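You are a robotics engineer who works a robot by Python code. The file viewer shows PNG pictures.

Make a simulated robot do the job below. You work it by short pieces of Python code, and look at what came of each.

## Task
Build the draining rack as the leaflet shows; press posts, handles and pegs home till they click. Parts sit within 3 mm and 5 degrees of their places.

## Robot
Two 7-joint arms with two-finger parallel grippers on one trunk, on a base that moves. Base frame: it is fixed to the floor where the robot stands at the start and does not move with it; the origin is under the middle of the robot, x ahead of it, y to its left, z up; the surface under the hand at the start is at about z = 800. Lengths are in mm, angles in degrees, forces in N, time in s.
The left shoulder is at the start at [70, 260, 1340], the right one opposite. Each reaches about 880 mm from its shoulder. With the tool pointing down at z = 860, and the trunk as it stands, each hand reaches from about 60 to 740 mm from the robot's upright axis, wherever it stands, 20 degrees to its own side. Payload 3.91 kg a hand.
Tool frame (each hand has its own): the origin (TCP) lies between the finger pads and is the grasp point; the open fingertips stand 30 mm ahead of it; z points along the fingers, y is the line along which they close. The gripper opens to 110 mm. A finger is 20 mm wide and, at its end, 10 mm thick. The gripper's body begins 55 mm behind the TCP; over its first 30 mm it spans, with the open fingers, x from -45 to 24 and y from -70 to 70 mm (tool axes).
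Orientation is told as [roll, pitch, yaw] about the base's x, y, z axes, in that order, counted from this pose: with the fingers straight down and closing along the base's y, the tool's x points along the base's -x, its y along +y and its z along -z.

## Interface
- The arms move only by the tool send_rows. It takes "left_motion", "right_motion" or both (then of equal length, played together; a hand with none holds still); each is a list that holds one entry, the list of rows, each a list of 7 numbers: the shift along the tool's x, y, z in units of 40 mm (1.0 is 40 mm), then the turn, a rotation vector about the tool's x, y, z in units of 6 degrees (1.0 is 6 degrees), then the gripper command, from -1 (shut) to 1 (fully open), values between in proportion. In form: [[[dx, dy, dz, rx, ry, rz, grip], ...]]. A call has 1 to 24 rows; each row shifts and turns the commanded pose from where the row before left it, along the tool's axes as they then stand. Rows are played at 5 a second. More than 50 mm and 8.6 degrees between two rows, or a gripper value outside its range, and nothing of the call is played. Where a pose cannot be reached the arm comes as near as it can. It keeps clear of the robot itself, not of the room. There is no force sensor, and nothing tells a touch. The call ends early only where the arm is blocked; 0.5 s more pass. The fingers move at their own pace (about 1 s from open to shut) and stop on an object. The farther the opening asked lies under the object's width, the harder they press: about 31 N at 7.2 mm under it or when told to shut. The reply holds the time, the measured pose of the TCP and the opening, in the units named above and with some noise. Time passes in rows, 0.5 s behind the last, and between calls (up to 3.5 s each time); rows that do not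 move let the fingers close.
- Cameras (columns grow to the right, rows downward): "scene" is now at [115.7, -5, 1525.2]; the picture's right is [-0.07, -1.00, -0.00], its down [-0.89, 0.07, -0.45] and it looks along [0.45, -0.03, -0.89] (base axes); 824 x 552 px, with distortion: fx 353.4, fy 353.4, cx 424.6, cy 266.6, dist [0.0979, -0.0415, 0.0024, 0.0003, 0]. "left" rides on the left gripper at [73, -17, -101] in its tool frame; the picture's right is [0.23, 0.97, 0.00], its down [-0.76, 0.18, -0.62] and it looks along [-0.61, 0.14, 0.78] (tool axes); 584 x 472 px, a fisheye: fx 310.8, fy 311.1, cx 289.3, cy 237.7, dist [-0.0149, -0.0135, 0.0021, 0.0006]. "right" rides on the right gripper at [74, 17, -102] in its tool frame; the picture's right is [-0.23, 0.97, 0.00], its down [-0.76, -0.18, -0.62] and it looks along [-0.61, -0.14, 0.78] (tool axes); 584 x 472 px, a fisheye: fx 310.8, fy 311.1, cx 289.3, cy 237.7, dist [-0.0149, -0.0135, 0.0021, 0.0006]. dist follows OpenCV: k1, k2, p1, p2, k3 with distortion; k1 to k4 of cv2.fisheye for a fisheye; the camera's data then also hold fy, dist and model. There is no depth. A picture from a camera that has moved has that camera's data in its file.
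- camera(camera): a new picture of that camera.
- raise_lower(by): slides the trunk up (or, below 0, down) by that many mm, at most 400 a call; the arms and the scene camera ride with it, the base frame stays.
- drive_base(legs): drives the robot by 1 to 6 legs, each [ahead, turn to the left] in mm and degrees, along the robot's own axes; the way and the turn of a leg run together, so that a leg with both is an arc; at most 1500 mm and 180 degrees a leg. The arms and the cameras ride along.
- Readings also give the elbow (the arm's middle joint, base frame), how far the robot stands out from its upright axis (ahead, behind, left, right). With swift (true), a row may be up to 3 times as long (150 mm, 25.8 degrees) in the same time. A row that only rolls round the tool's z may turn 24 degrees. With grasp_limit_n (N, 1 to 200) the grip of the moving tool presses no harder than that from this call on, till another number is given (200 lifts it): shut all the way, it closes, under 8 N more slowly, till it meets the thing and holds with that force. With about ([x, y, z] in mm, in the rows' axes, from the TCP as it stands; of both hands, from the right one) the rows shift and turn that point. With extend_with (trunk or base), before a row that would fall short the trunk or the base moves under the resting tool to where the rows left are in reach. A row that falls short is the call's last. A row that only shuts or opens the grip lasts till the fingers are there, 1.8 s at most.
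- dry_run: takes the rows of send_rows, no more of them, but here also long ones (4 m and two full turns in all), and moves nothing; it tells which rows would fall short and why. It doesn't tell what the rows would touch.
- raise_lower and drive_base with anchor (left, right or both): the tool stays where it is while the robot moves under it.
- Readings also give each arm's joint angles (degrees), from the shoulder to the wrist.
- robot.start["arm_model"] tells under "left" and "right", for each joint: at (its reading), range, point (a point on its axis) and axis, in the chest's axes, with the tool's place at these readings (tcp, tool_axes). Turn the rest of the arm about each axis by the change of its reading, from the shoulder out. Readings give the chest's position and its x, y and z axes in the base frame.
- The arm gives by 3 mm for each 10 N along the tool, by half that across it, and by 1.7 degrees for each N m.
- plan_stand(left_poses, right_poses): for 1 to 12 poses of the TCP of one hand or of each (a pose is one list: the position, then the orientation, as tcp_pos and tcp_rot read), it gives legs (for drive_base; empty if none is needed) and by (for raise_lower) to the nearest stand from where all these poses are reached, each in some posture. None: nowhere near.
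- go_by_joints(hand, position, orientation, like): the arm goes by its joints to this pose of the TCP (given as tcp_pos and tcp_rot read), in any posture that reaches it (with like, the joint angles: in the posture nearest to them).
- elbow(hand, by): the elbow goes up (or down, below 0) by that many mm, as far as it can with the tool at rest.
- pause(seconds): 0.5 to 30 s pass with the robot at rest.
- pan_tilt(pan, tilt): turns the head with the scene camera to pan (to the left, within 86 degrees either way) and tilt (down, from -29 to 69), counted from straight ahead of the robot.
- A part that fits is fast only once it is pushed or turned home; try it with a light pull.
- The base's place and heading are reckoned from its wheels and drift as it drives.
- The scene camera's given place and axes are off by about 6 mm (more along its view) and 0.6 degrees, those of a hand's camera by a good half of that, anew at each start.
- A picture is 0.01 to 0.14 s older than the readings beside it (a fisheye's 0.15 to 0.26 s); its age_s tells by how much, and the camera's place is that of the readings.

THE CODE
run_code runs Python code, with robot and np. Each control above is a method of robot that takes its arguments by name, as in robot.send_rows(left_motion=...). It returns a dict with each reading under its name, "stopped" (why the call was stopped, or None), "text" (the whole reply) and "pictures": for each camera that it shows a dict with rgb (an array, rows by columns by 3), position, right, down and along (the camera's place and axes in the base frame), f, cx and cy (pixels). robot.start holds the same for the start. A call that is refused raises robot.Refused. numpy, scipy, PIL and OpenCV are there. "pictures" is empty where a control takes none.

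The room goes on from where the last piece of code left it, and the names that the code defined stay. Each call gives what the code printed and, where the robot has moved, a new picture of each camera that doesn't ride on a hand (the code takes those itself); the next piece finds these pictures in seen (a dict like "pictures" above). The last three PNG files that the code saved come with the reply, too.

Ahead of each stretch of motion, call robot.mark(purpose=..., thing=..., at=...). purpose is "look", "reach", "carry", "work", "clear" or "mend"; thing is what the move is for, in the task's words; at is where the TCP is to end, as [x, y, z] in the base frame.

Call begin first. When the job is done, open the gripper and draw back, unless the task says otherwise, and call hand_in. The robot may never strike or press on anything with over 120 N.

Request:
begin()

```text
The code runs in /workdir/runs/start0.
time_s: 0.0
left_tcp_pos: [312.3, 50.2, 1114.1]
left_tcp_rot: [0.0, 0.0, 0.0]
left_finger_gap: 110.1
left_joint angles: [106.4, 2.0, -97.5, 136.6, -73.3, 6.3, -135.5]
left_elbow: [437.6, 244.5, 1444.7]
right_tcp_pos: [370.6, -267.4, 1146.3]
right_tcp_rot: [0.0, -0.1, 0.0]
right_finger_gap: 110.0
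right_joint angles: [108.4, 44.4, -96.4, 142.1, -83.6, 13.2, -172.3]
right_elbow: [348.1, -503.7, 1430.6]
trunk travel left (down, up): [-850.0, 90.0]
robot x, y, heading: [1.5, -0.7, 0.2]
stands out: [515.0, 284.0, 323.0, 572.0]
chest position: [0.6, 0.4, 1338.8]
chest axes: [[1.0, 0.0, -0.0002], [0.0, 1.0, 0.0001], [0.0002, -0.0001, 1.0]]
head pan, tilt: [-4.2, 63.1]
at 0 s; pictures: scene
```

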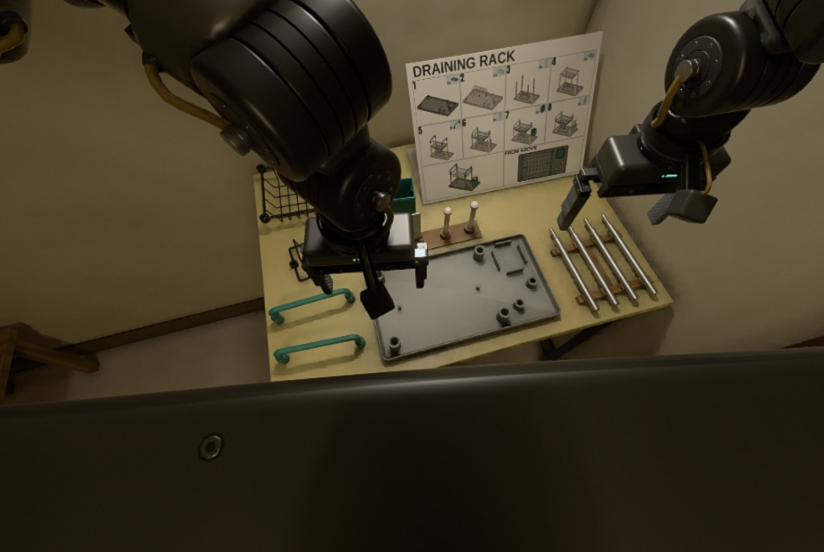

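```python
from PIL import Image
import cv2, pprint
print(robot.start.keys())
for k,v in robot.start.items():
    if k not in ('pictures',): pprint.pprint((k,v))
P={}
for c in ['scene','left','right']:
    r=robot.camera(camera=c)
    p=r['pictures'][c]; P[c]=p
    print(c,{k:v for k,v in p.items() if k!='rgb'})
    im=Image.fromarray(p['rgb']); im=im.resize((im.width*2,im.height*2),Image.LANCZOS); im.save(f'{c}.png')
print(r['text'])
```

```text
dict_keys(['stopped', 'text', 'time_s', 'left_tcp_pos', 'left_tcp_rot', 'left_finger_gap', 'left_joint angles', 'left_elbow', 'right_tcp_pos', 'right_tcp_rot', 'right_finger_gap', 'right_joint angles', 'right_elbow', 'trunk travel left (down, up)', 'robot x, y, heading', 'stands out', 'chest position', 'chest axes', 'head pan, tilt', 'pictures', 'arm_model'])
('stopped', None)
('text',
 'time_s: 0.0\n'
 'left_tcp_pos: [312.3, 50.2, 1114.1]\n'
 'left_tcp_rot: [0.0, 0.0, 0.0]\n'
 'left_finger_gap: 110.1\n'
 'left_joint angles: [106.4, 2.0, -97.5, 136.6, -73.3, 6.3, -135.5]\n'
 'left_elbow: [437.6, 244.5, 1444.7]\n'
 'right_tcp_pos: [370.6, -267.4, 1146.3]\n'
 'right_tcp_rot: [0.0, -0.1, 0.0]\n'
 'right_finger_gap: 110.0\n'
 'right_joint angles: [108.4, 44.4, -96.4, 142.1, -83.6, 13.2, -172.3]\n'
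 'right_elbow: [348.1, -503.7, 1430.6]\n'
 'trunk travel left (down, up): [-850.0, 90.0]\n'
 'robot x, y, heading: [1.5, -0.7, 0.2]\n'
 'stands out: [515.0, 284.0, 323.0, 572.0]\n'
 'chest position: [0.6, 0.4, 1338.8]\n'
 'chest axes: [[1.0, 0.0, -0.0002], [0.0, 1.0, 0.0001], [0.0002, -0.0001, '
 '1.0]]\n'
 'head pan, tilt: [-4.2, 63.1]')
('time_s', 0.0)
('left_tcp_pos', [312.3, 50.2, 1114.1])
('left_tcp_rot', [0.0, 0.0, 0.0])
('left_finger_gap', 110.1)
('left_joint angles', [106.4, 2.0, -97.5, 136.6, -73.3, 6.3, -135.5])
('left_elbow', [437.6, 244.5, 1444.7])
('right_tcp_pos', [370.6, -267.4, 1146.3])
('right_tcp_rot', [0.0, -0.1, 0.0])
('right_finger_gap', 110.0)
('right_joint angles', [108.4, 44.4, -96.4, 142.1, -83.6, 13.2, -172.3])
('right_elbow', [348.1, -503.7, 1430.6])
('trunk travel left (down, up)', [-850.0, 90.0])
('robot x, y, heading', [1.5, -0.7, 0.2])
('stands out', [515.0, 284.0, 323.0, 572.0])
('chest position', [0.6, 0.4, 1338.8])
('chest axes',
 [[1.0, 0.0, -0.0002], [0.0, 1.0, 0.0001], [0.0002, -0.0001, 1.0]])
('head pan, tilt', [-4.2, 63.1])
('arm_model',
 {'left': {'at': [106.45, 2.01, -97.5, 136.6, -73.35, 6.33, -135.49],
           'axis': [[0.0, -1.0, 0.0001],
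                    [-0.2833, 0.0001, 0.959],
                    [-0.9584, -0.0351, -0.2832],
                    [0.2765, 0.1304, -0.9521],
                    [-0.7096, 0.6959, -0.1108],
                    [0.7002, 0.714, 0.0001],
                    [-0.0005, 0.0003, 1.0]],
           'point': [[69.8, 188.0, 0.1],
                     [69.8, 260.3, 0.0],
                     [178.6, 264.3, 32.2],
                     [434.6, 242.9, 103.6],
                     [306.2, 57.4, 40.9],
                     [312.4, 51.4, -36.1],
                     [312.4, 51.4, -91.1]],
           'range': [[-66.0, 170.0],
                     [-23.0, 147.0],
                     [-147.0, 147.0],
                     [2.0, 144.0],
                     [-84.0, 84.0],
                     [-115.0, 115.0],
                     [-172.0, 172.0]],
           'slides': [False, False, False, False, False, False, False],
           'tcp': [312.5, 51.3, -226.1],
           'tool_axes': [[-1.0, -0.0013, -0.0005],
                         [-0.0013, 1.0, -0.0003],
                         [0.0005, -0.0003, -1.0]]},
  'right': {'at': [108.4, 44.4, -96.37, 142.07, -83.65, 13.22, -172.33],
            'axis': [[0.0, -1.0, 0.0001],
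                     [0.3157, -0.0001, -0.9489],
                     [0.6779, -0.6997, 0.2257],
                     [-0.2401, 0.0794, 0.9675],
                     [0.9648, 0.13, 0.2288],
                     [-0.1335, 0.991, -0.0001],
                     [0.0001, -0.0001, -1.0]],
            'point': [[69.8, -187.6, 0.1],
                      [69.8, -260.0, 0.1],
                      [146.7, -339.4, 25.7],
                      [347.9, -502.7, 89.1],
                      [352.8, -269.3, 71.1],
                      [370.4, -266.9, -4.4],
                      [370.4, -267.0, -59.4]],
            'range': [[-66.0, 170.0],
                      [-23.0, 147.0],
                      [-147.0, 147.0],
                      [2.0, 144.0],
                      [-84.0, 84.0],
                      [-115.0, 115.0],
                      [-172.0, 172.0]],
            'slides': [False, False, False, False, False, False, False],
            'tcp': [370.4, -267.0, -194.4],
            'tool_axes': [[-1.0, 0.0, -0.0001],
                          [0.0, 1.0, -0.0001],
                          [0.0001, -0.0001, -1.0]]}})
scene {'position': array([ 115.7,   -5. , 1525.2]), 'right': array([-7.290e-02, -9.973e-01, -1.000e-04]), 'down': array([-0.8895,  0.065 , -0.4523]), 'along': array([ 0.4511, -0.0328, -0.8919]), 'f': 353.4, 'cx': 424.6, 'cy': 266.6, 'fy': 353.4, 'dist': array([ 0.0979, -0.0415,  0.0024,  0.0003,  0.    ]), 'model': 'radial', 'age_s': 0.107}
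left {'position': array([ 239.5,   36.2, 1215.6]), 'right': array([-2.273e-01,  9.738e-01,  9.000e-04]), 'down': array([0.7616, 0.1771, 0.6234]), 'along': array([ 0.607 ,  0.1423, -0.7819]), 'f': 310.8, 'cx': 289.3, 'cy': 237.7, 'fy': 311.1, 'dist': array([-0.0149, -0.0135,  0.0021,  0.0006]), 'model': 'fisheye', 'age_s': 0.231}
right {'position': array([ 298.1, -249.1, 1247.5]), 'right': array([ 0.2281,  0.9736, -0.0012]), 'down': array([ 0.7613, -0.1776,  0.6235]), 'along': array([ 0.607 , -0.1431, -0.7818]), 'f': 310.8, 'cx': 289.3, 'cy': 237.7, 'fy': 311.1, 'dist': array([-0.0149, -0.0135,  0.0021,  0.0006]), 'model': 'fisheye', 'age_s': 0.177}
taken
at 0 s; pictures: scene.png, left.png, right.png
```

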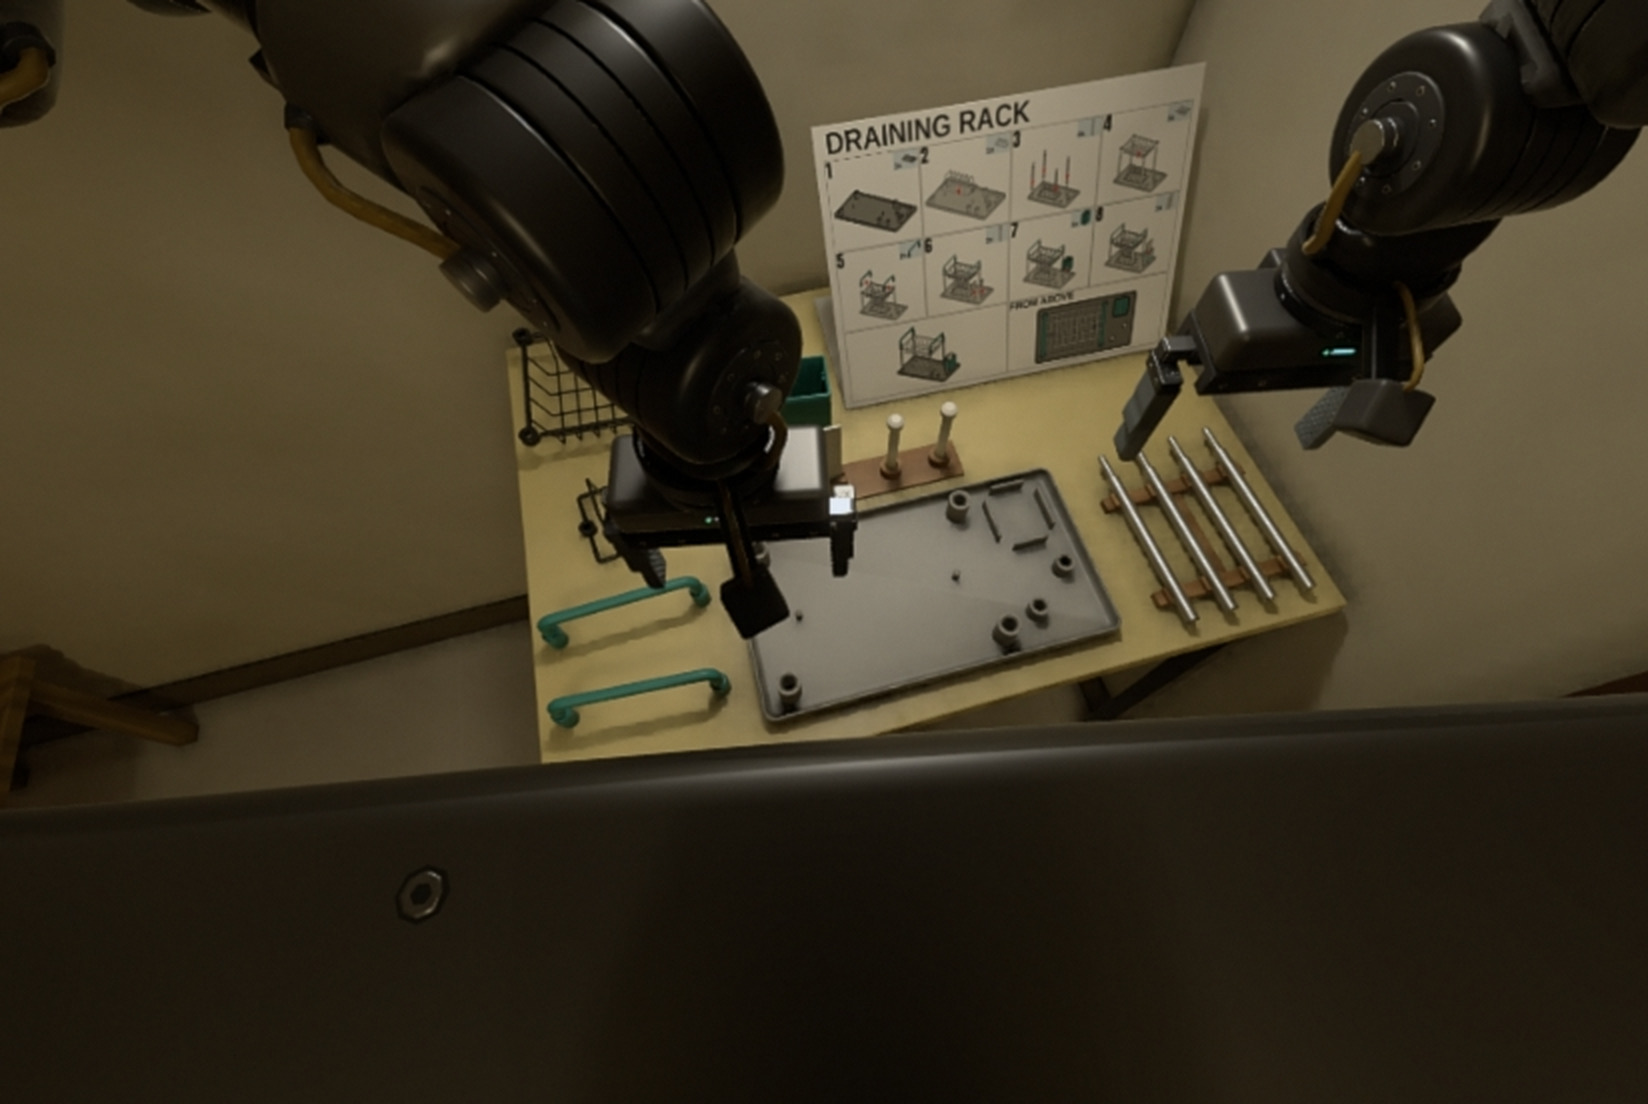

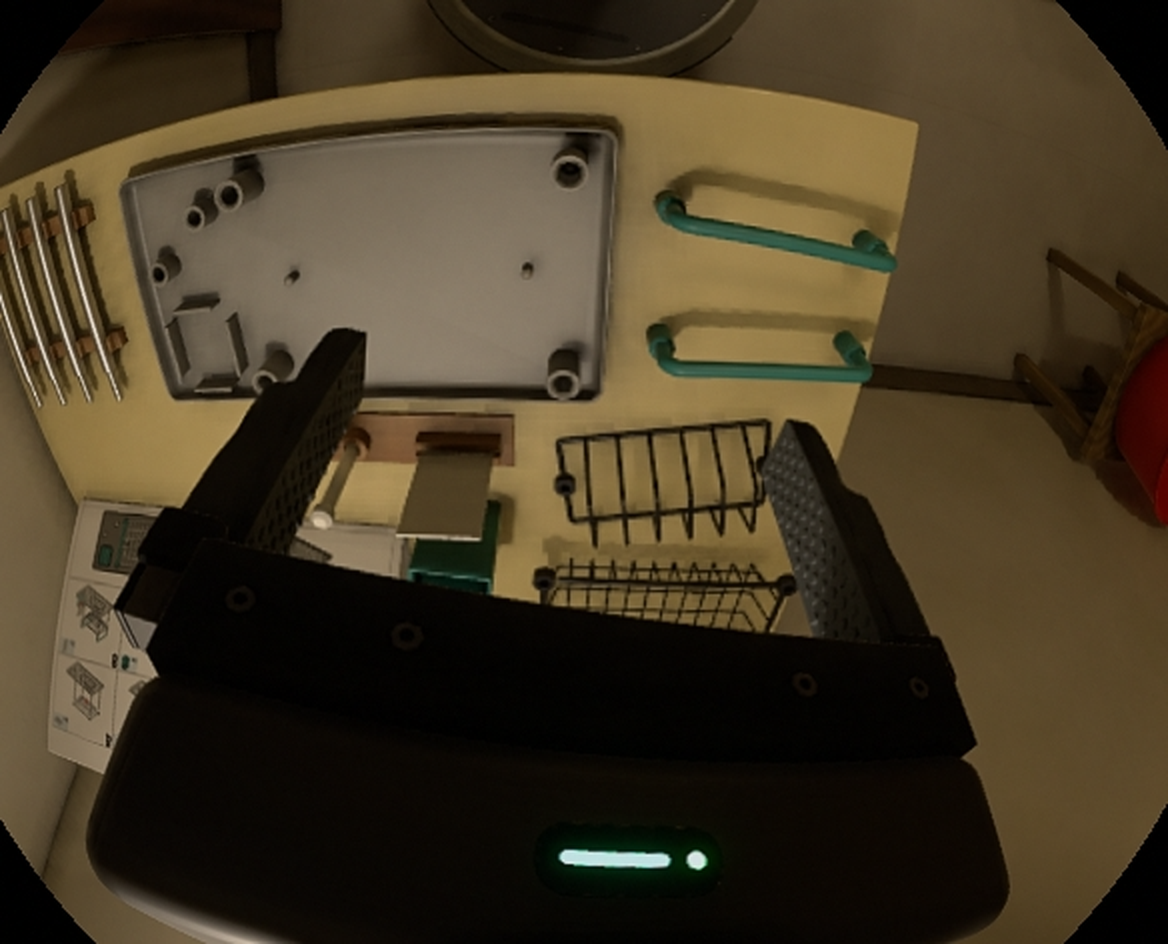

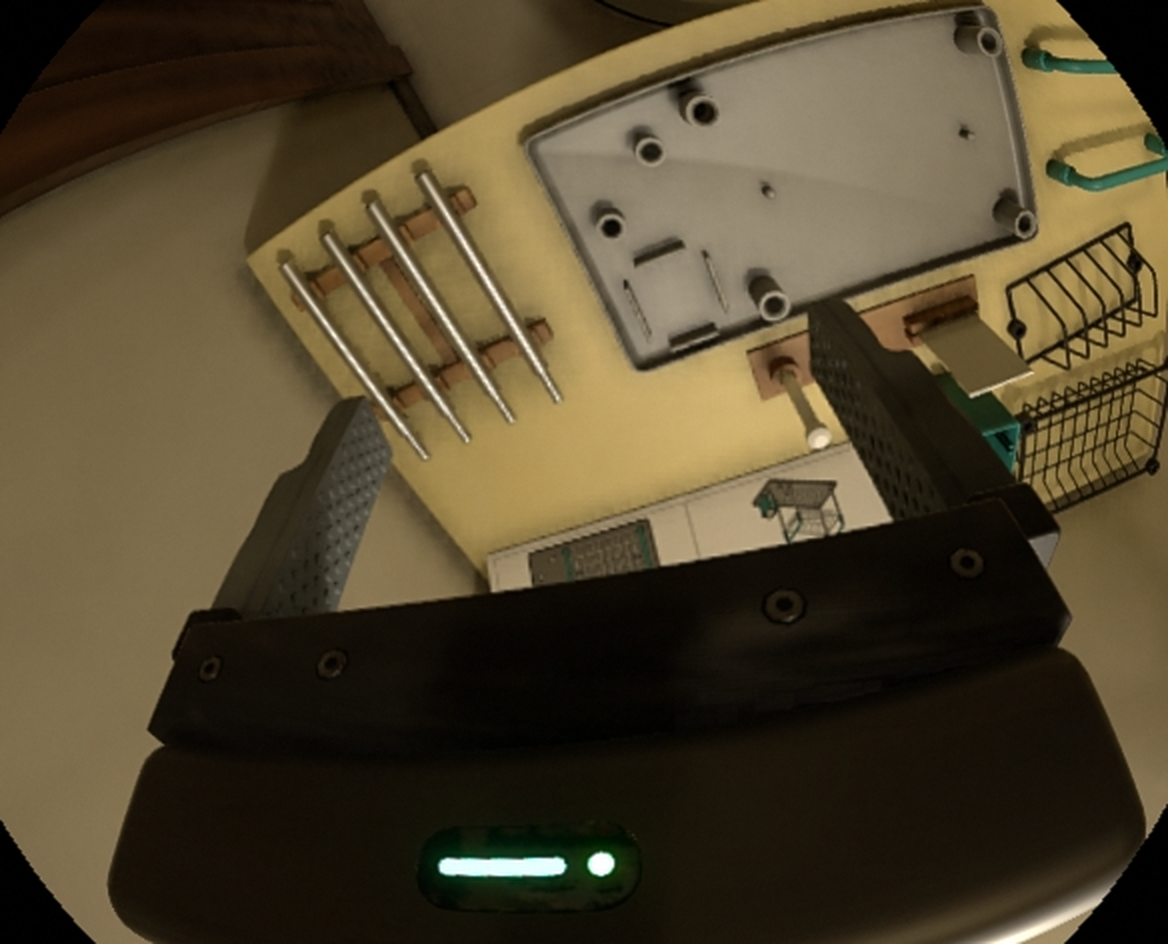

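```python
def grab(c,n=1):
    ps=[robot.camera(camera=c)['pictures'][c] for _ in range(n)]
    p=dict(ps[-1]); p['rgb']=np.mean([q['rgb'].astype(float) for q in ps],0)
    for k in ['position','right','down','along']: p[k]=np.mean([q[k] for q in ps],0)
    return p
def crop(p,box,s,name,gain=1.0,gamma=1.0):
    a=p['rgb'] if isinstance(p,dict) else p
    x0,y0,x1,y1=box
    a=np.clip(a[y0:y1,x0:x1].astype(float)*gain/255,0,1)**gamma*255
    a=cv2.resize(a.astype(np.float32),None,fx=s,fy=s,interpolation=cv2.INTER_CUBIC)
    Image.fromarray(np.clip(a,0,255).astype(np.uint8)).save(name)
S0=grab('scene',8)
crop(S0,(400,25,610,210),7,'a.png',1.3)
print(robot.camera(camera='scene'))
```

```text
{'stopped': None, 'text': 'taken', 'taken': '', 'pictures': {'scene': {'position': array([ 115.7,   -5. , 1525.2]), 'right': array([-7.290e-02, -9.973e-01, -1.000e-04]), 'down': array([-0.8895,  0.065 , -0.4523]), 'along': array([ 0.4511, -0.0328, -0.8919]), 'f': 353.4, 'cx': 424.6, 'cy': 266.6, 'fy': 353.4, 'dist': array([ 0.0979, -0.0415,  0.0024,  0.0003,  0.    ]), 'model': 'radial', 'age_s': 0.107, 'rgb': array([[[20, 15,  8],
        [20, 16,  8],
        [21, 17,  9],
        ...,
        [23, 20, 14],
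        [24, 21, 14],
        [23, 20, 12]],

       [[22, 17, 10],
        [21, 17,  9],
        [21, 17,  9],
        ...,
        [22, 18, 12],
        [23, 19, 13],
        [23, 18, 12]],

       [[22, 17,  9],
        [21, 16,  8],
        [22, 17,  9],
        ...,
        [23, 19, 12],
        [23, 19, 12],
        [24, 19, 13]],

       ...,

       [[28, 21, 12],
        [26, 20, 11],
        [26, 20, 10],
        ...,
        [33, 26, 15],
        [34, 26, 16],
        [33, 26, 16]],

       [[27, 20, 11],
        [26, 20, 10],
        [26, 20, 10],
        ...,
        [33, 26, 15],
        [33, 26, 16],
        [33, 26, 16]],

       [[25, 19,  9],
        [28, 21, 12],
        [27, 20, 10],
        ...,
        [33, 26, 15],
        [33, 26, 16],
        [32, 26, 15]]], shape=(552, 824, 3), dtype=uint8)}}}
at 0 s; pictures: a.png
```

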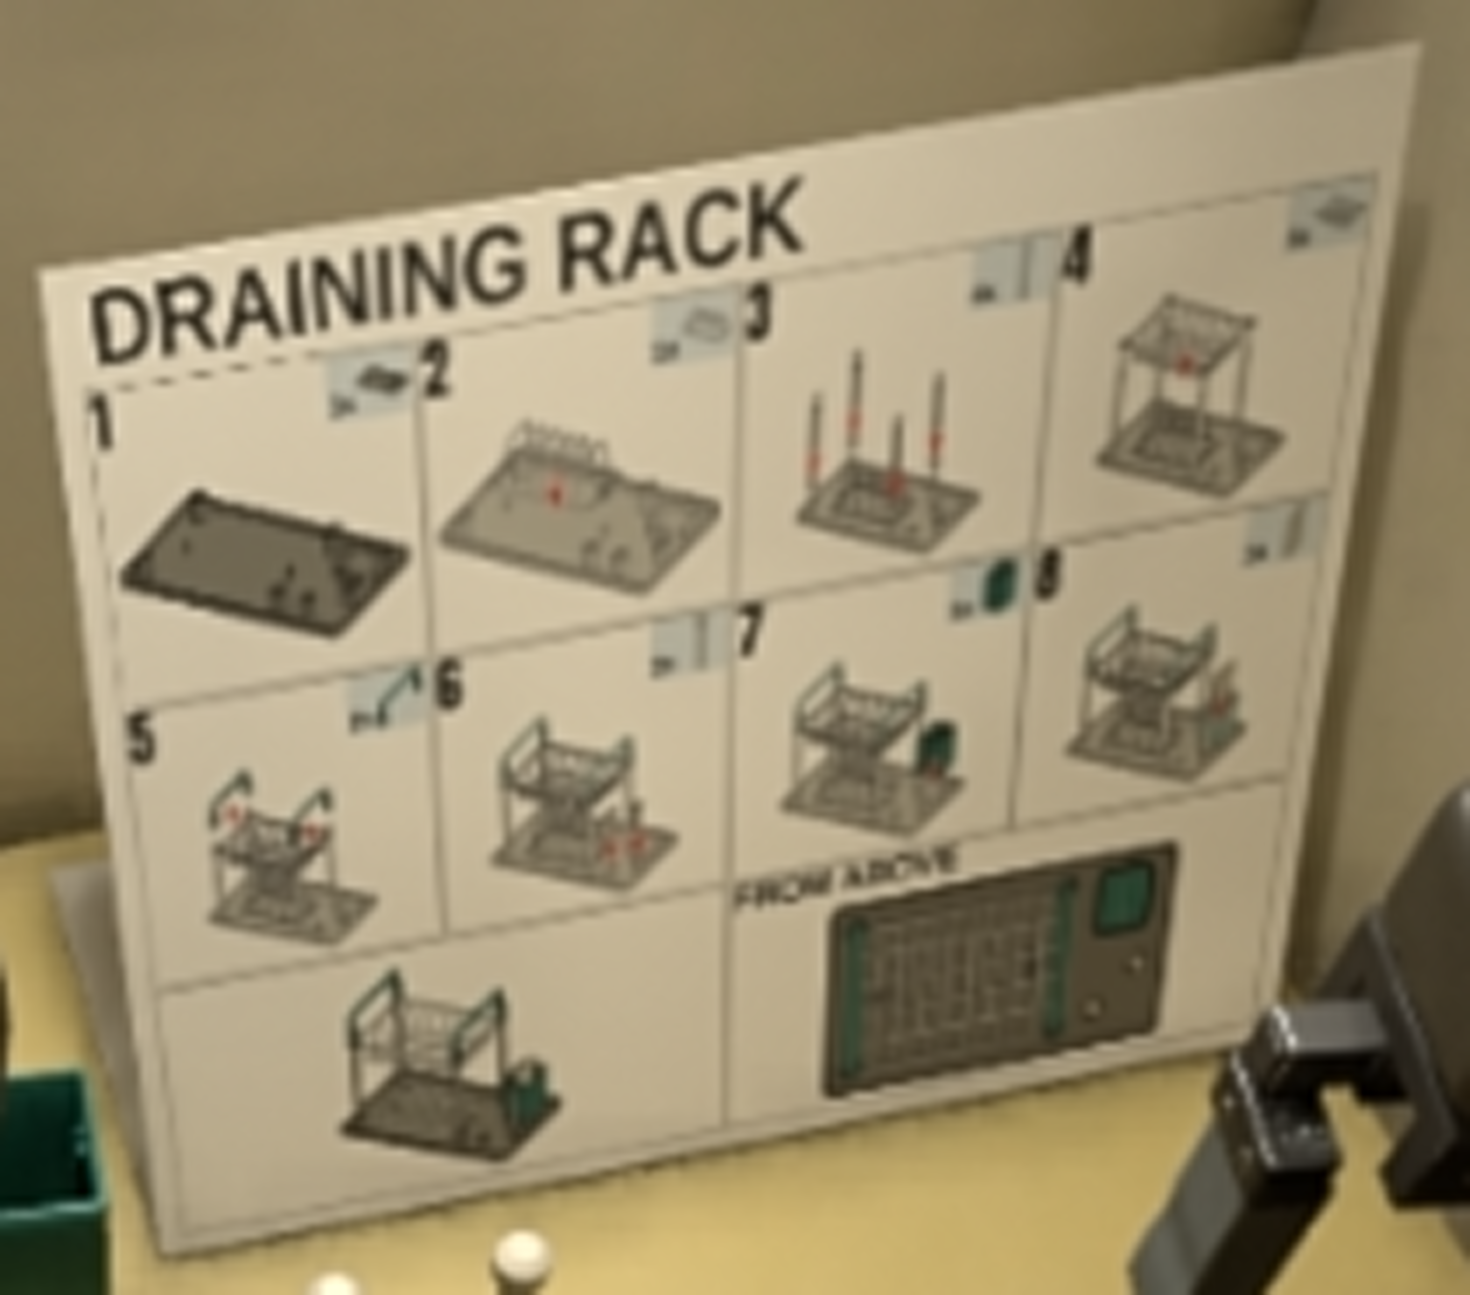

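```python
from scipy.spatial.transform import Rotation as Rot
from scipy.optimize import least_squares
np.set_printoptions(precision=2,suppress=True,linewidth=150)
def camR(p):
    M=np.array([p['right'],p['down'],p['along']]).T
    u,s,vt=np.linalg.svd(M); return u@vt
def Kof(p): return np.array([[p['f'],0,p['cx']],[0,p['fy'],p['cy']],[0,0,1.]])
def proj(p,X):
    X=np.atleast_2d(np.array(X,float)); Xc=(X-p['position'])@camR(p)
    d=np.array(p['dist'],float)
    if p['model']=='fisheye':
        r=np.hypot(Xc[:,0],Xc[:,1]); th=np.arctan2(r,Xc[:,2]); t2=th*th
        td=th*(1+d[0]*t2+d[1]*t2**2+d[2]*t2**3+d[3]*t2**4)
        s=td/np.maximum(r,1e-9); x=Xc[:,0]*s; y=Xc[:,1]*s
    else:
        a=Xc[:,0]/Xc[:,2]; b=Xc[:,1]/Xc[:,2]; r2=a*a+b*b
        k=1+d[0]*r2+d[1]*r2**2+d[4]*r2**3
        x=a*k+2*d[2]*a*b+d[3]*(r2+2*a*a); y=b*k+d[2]*(r2+2*b*b)+2*d[3]*a*b
    return np.stack([p['f']*x+p['cx'],p['fy']*y+p['cy']],1)
def ray(p,uv):
    uv=np.array(uv,float).reshape(-1,1,2); d=np.array(p['dist'],float)
    if p['model']=='fisheye':
        x=(uv[:,0,0]-p['cx'])/p['f']; y=(uv[:,0,1]-p['cy'])/p['fy']; td=np.hypot(x,y); th=td.copy()
        for _ in range(20):
            t2=th*th; th=td/(1+d[0]*t2+d[1]*t2**2+d[2]*t2**3+d[3]*t2**4)
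        s=np.sin(th)/np.maximum(td,1e-9); v=np.stack([x*s,y*s,np.cos(th)],1)
    else:
        n=cv2.undistortPoints(uv,Kof(p),d).reshape(-1,2); v=np.c_[n,np.ones(len(n))]
    v=v@camR(p).T; return v/np.linalg.norm(v,axis=1,keepdims=True)
def onz(p,uv,z):
    v=ray(p,uv); o=p['position']; return (o+v*((z-o[2])/v[:,2])[:,None]).squeeze()
def tri(obs):
    A=np.zeros((3,3)); b=np.zeros(3)
    for p,uv in obs:
        v=ray(p,uv)[0]; M=np.eye(3)-np.outer(v,v); A+=M; b+=M@p['position']
    X=np.linalg.solve(A,b)
    return X,[ (proj(p,X)[0]-uv).round(1) for p,uv in obs]
from PIL import ImageDraw
def view(p,box,s,name,gain=1.3,gamma=0.85,pts=None,lines=None,step=None):
    a=p['rgb']; x0,y0,x1,y1=[int(v) for v in box]
    x0=max(x0,0);y0=max(y0,0);x1=min(x1,a.shape[1]);y1=min(y1,a.shape[0])
    a=np.clip(a[y0:y1,x0:x1].astype(float)*gain/255,0,1)**gamma*255
    a=cv2.resize(a.astype(np.float32),None,fx=s,fy=s,interpolation=cv2.INTER_CUBIC)
    im=Image.fromarray(np.clip(a,0,255).astype(np.uint8)); d=ImageDraw.Draw(im)
    T=lambda u,v:((u-x0+.5)*s-.5,(v-y0+.5)*s-.5)
    step=step or (10 if s>=5 else 20)
    for u in range((x0//step+1)*step,x1,step):
        X,_=T(u,0); d.line([X,0,X,8],fill=(255,255,0)); d.text((X-8,9),str(u),fill=(0,255,255))
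    for v in range((y0//step+1)*step,y1,step):
        _,Y=T(0,v); d.line([0,Y,8,Y],fill=(255,255,0)); d.text((10,Y-5),str(v),fill=(0,255,255))
    if pts is not None:
        for u,v in np.atleast_2d(pts):
            X,Y=T(u,v); d.line([X-4,Y,X+4,Y],fill=(255,0,0)); d.line([X,Y-4,X,Y+4],fill=(255,0,0))
    if lines is not None:
        for L in lines: d.line([T(u,v) for u,v in L],fill=(255,0,255))
    if name: im.save(name)
    return im
L0=grab('left',8); R0=grab('right',8)
view(L0,(0,40,320,300),5,'a.png')
view(L0,(240,60,470,330),5,'b.png')
view(R0,(250,0,584,270),5,'c.png')
```

```text
at 0 s; pictures: a.png, b.png, c.png
```

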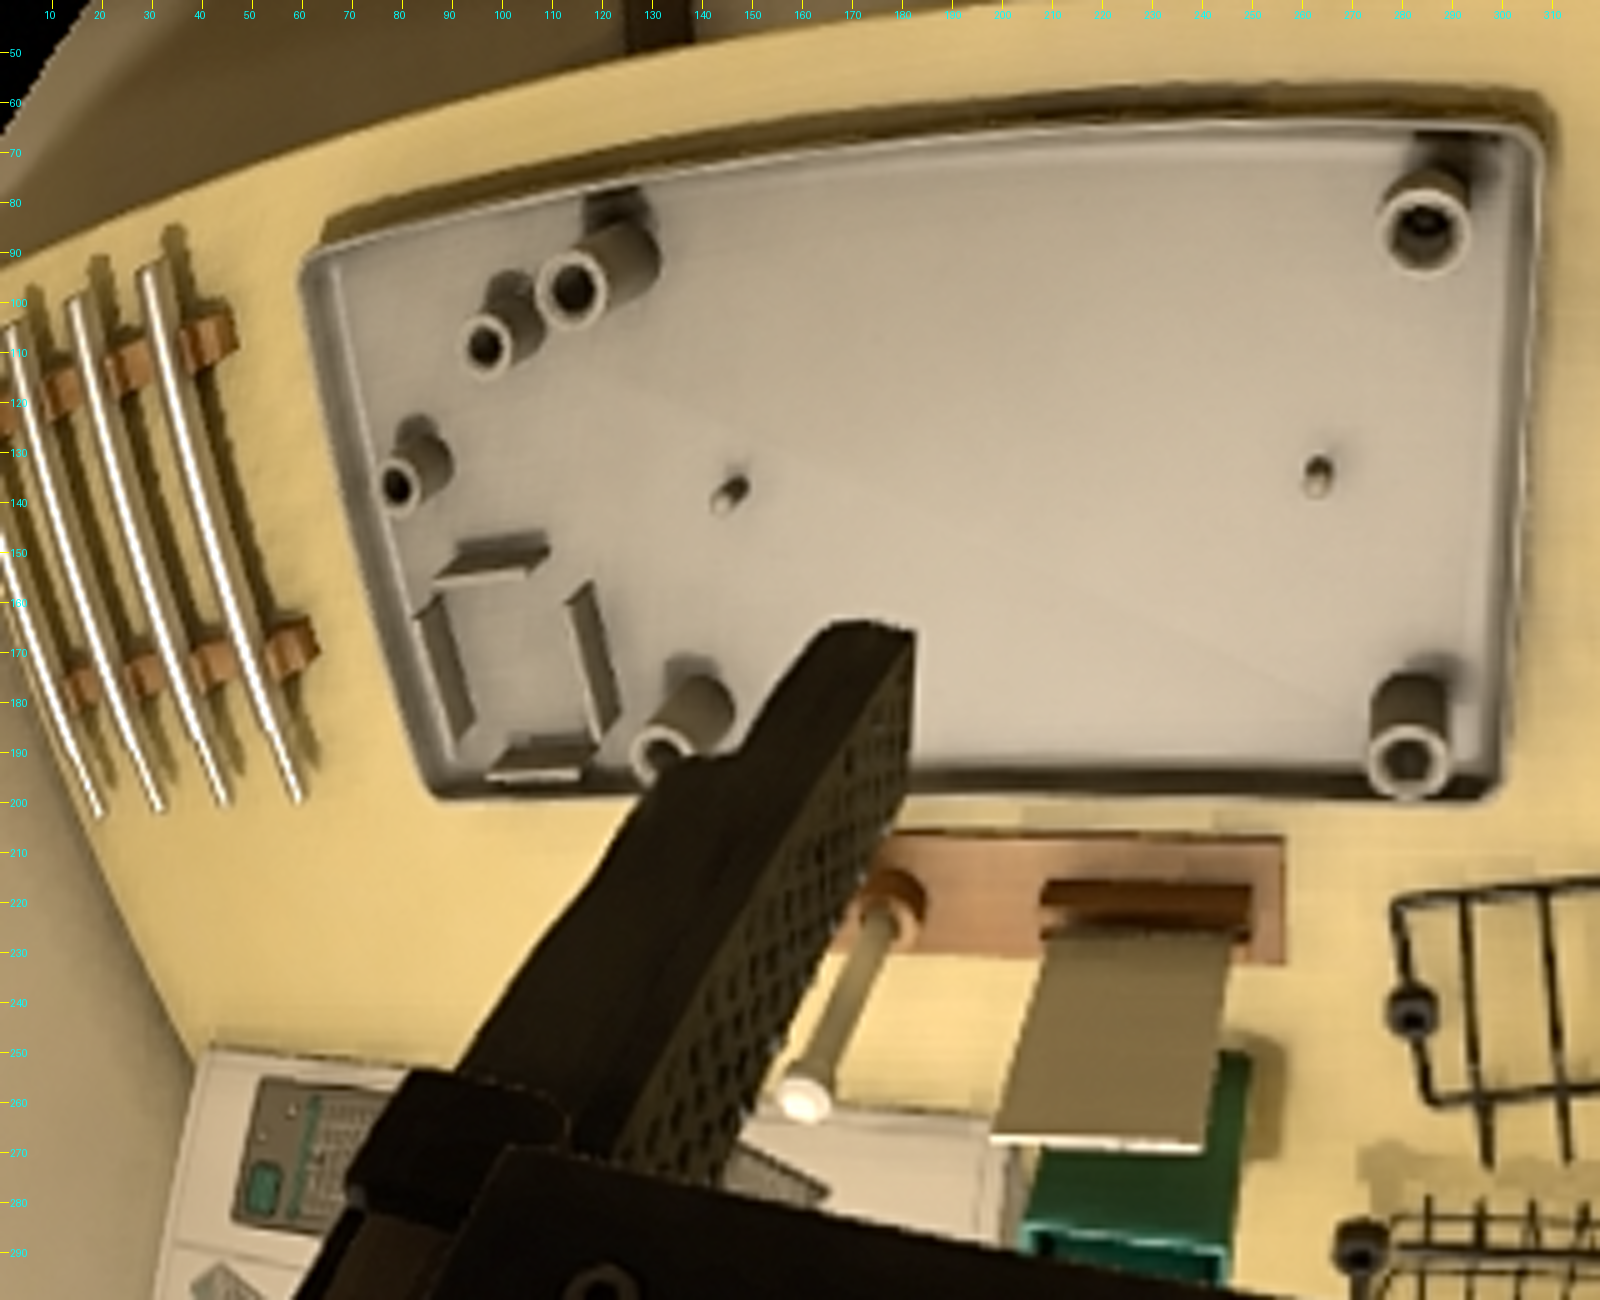

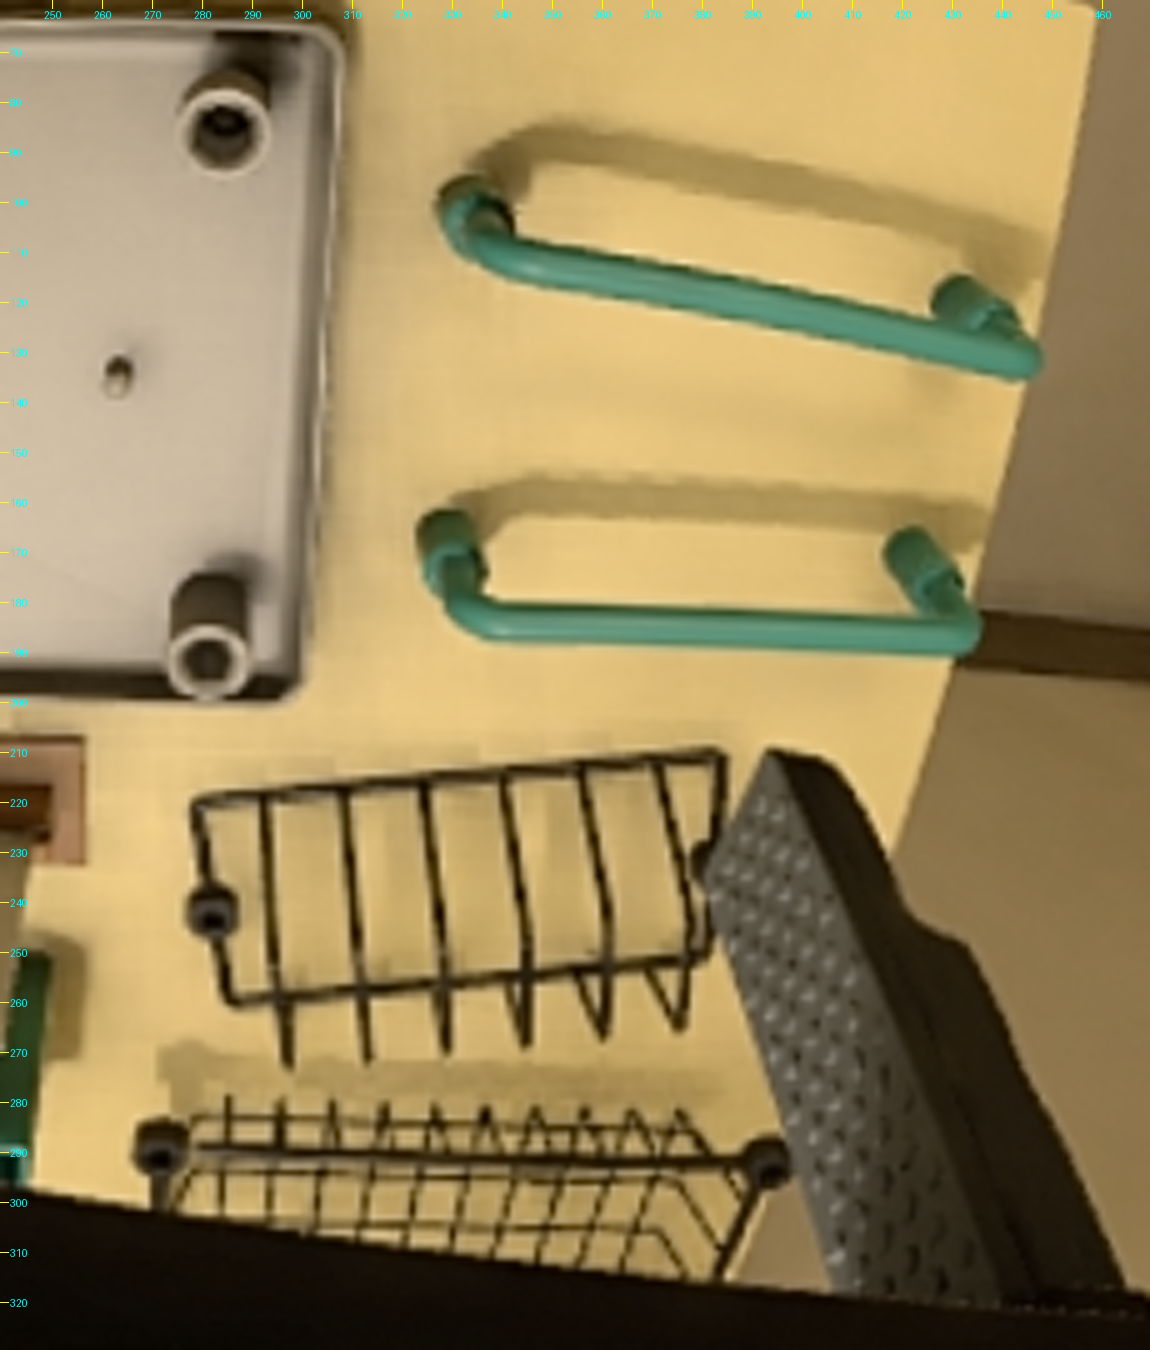

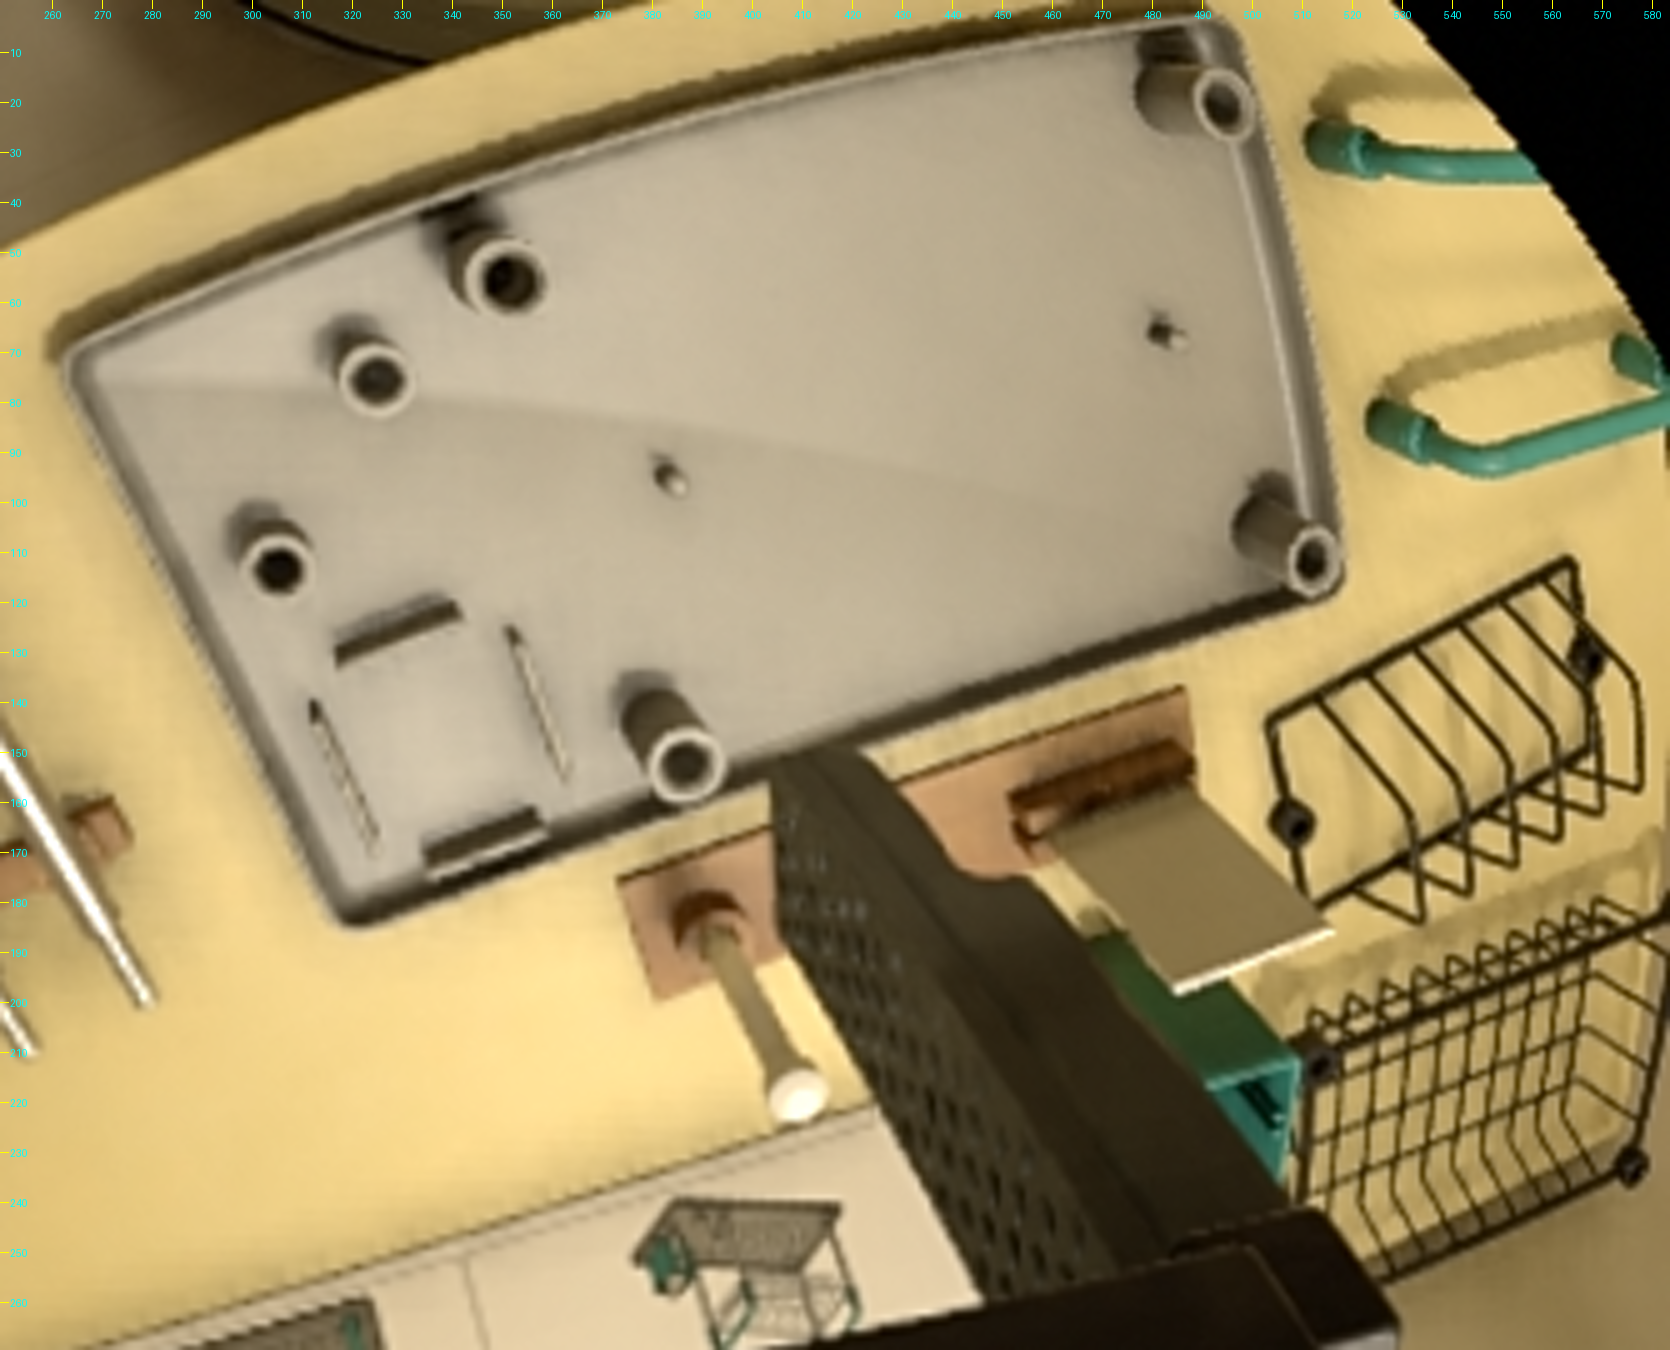

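```python
view(S0,(360,180,680,375),5,'a.png')
view(S0,(240,150,430,385),6,'b.png')
view(R0,(110,60,310,250),7,'c.png')
```

```text
at 0 s; pictures: a.png, b.png, c.png
```

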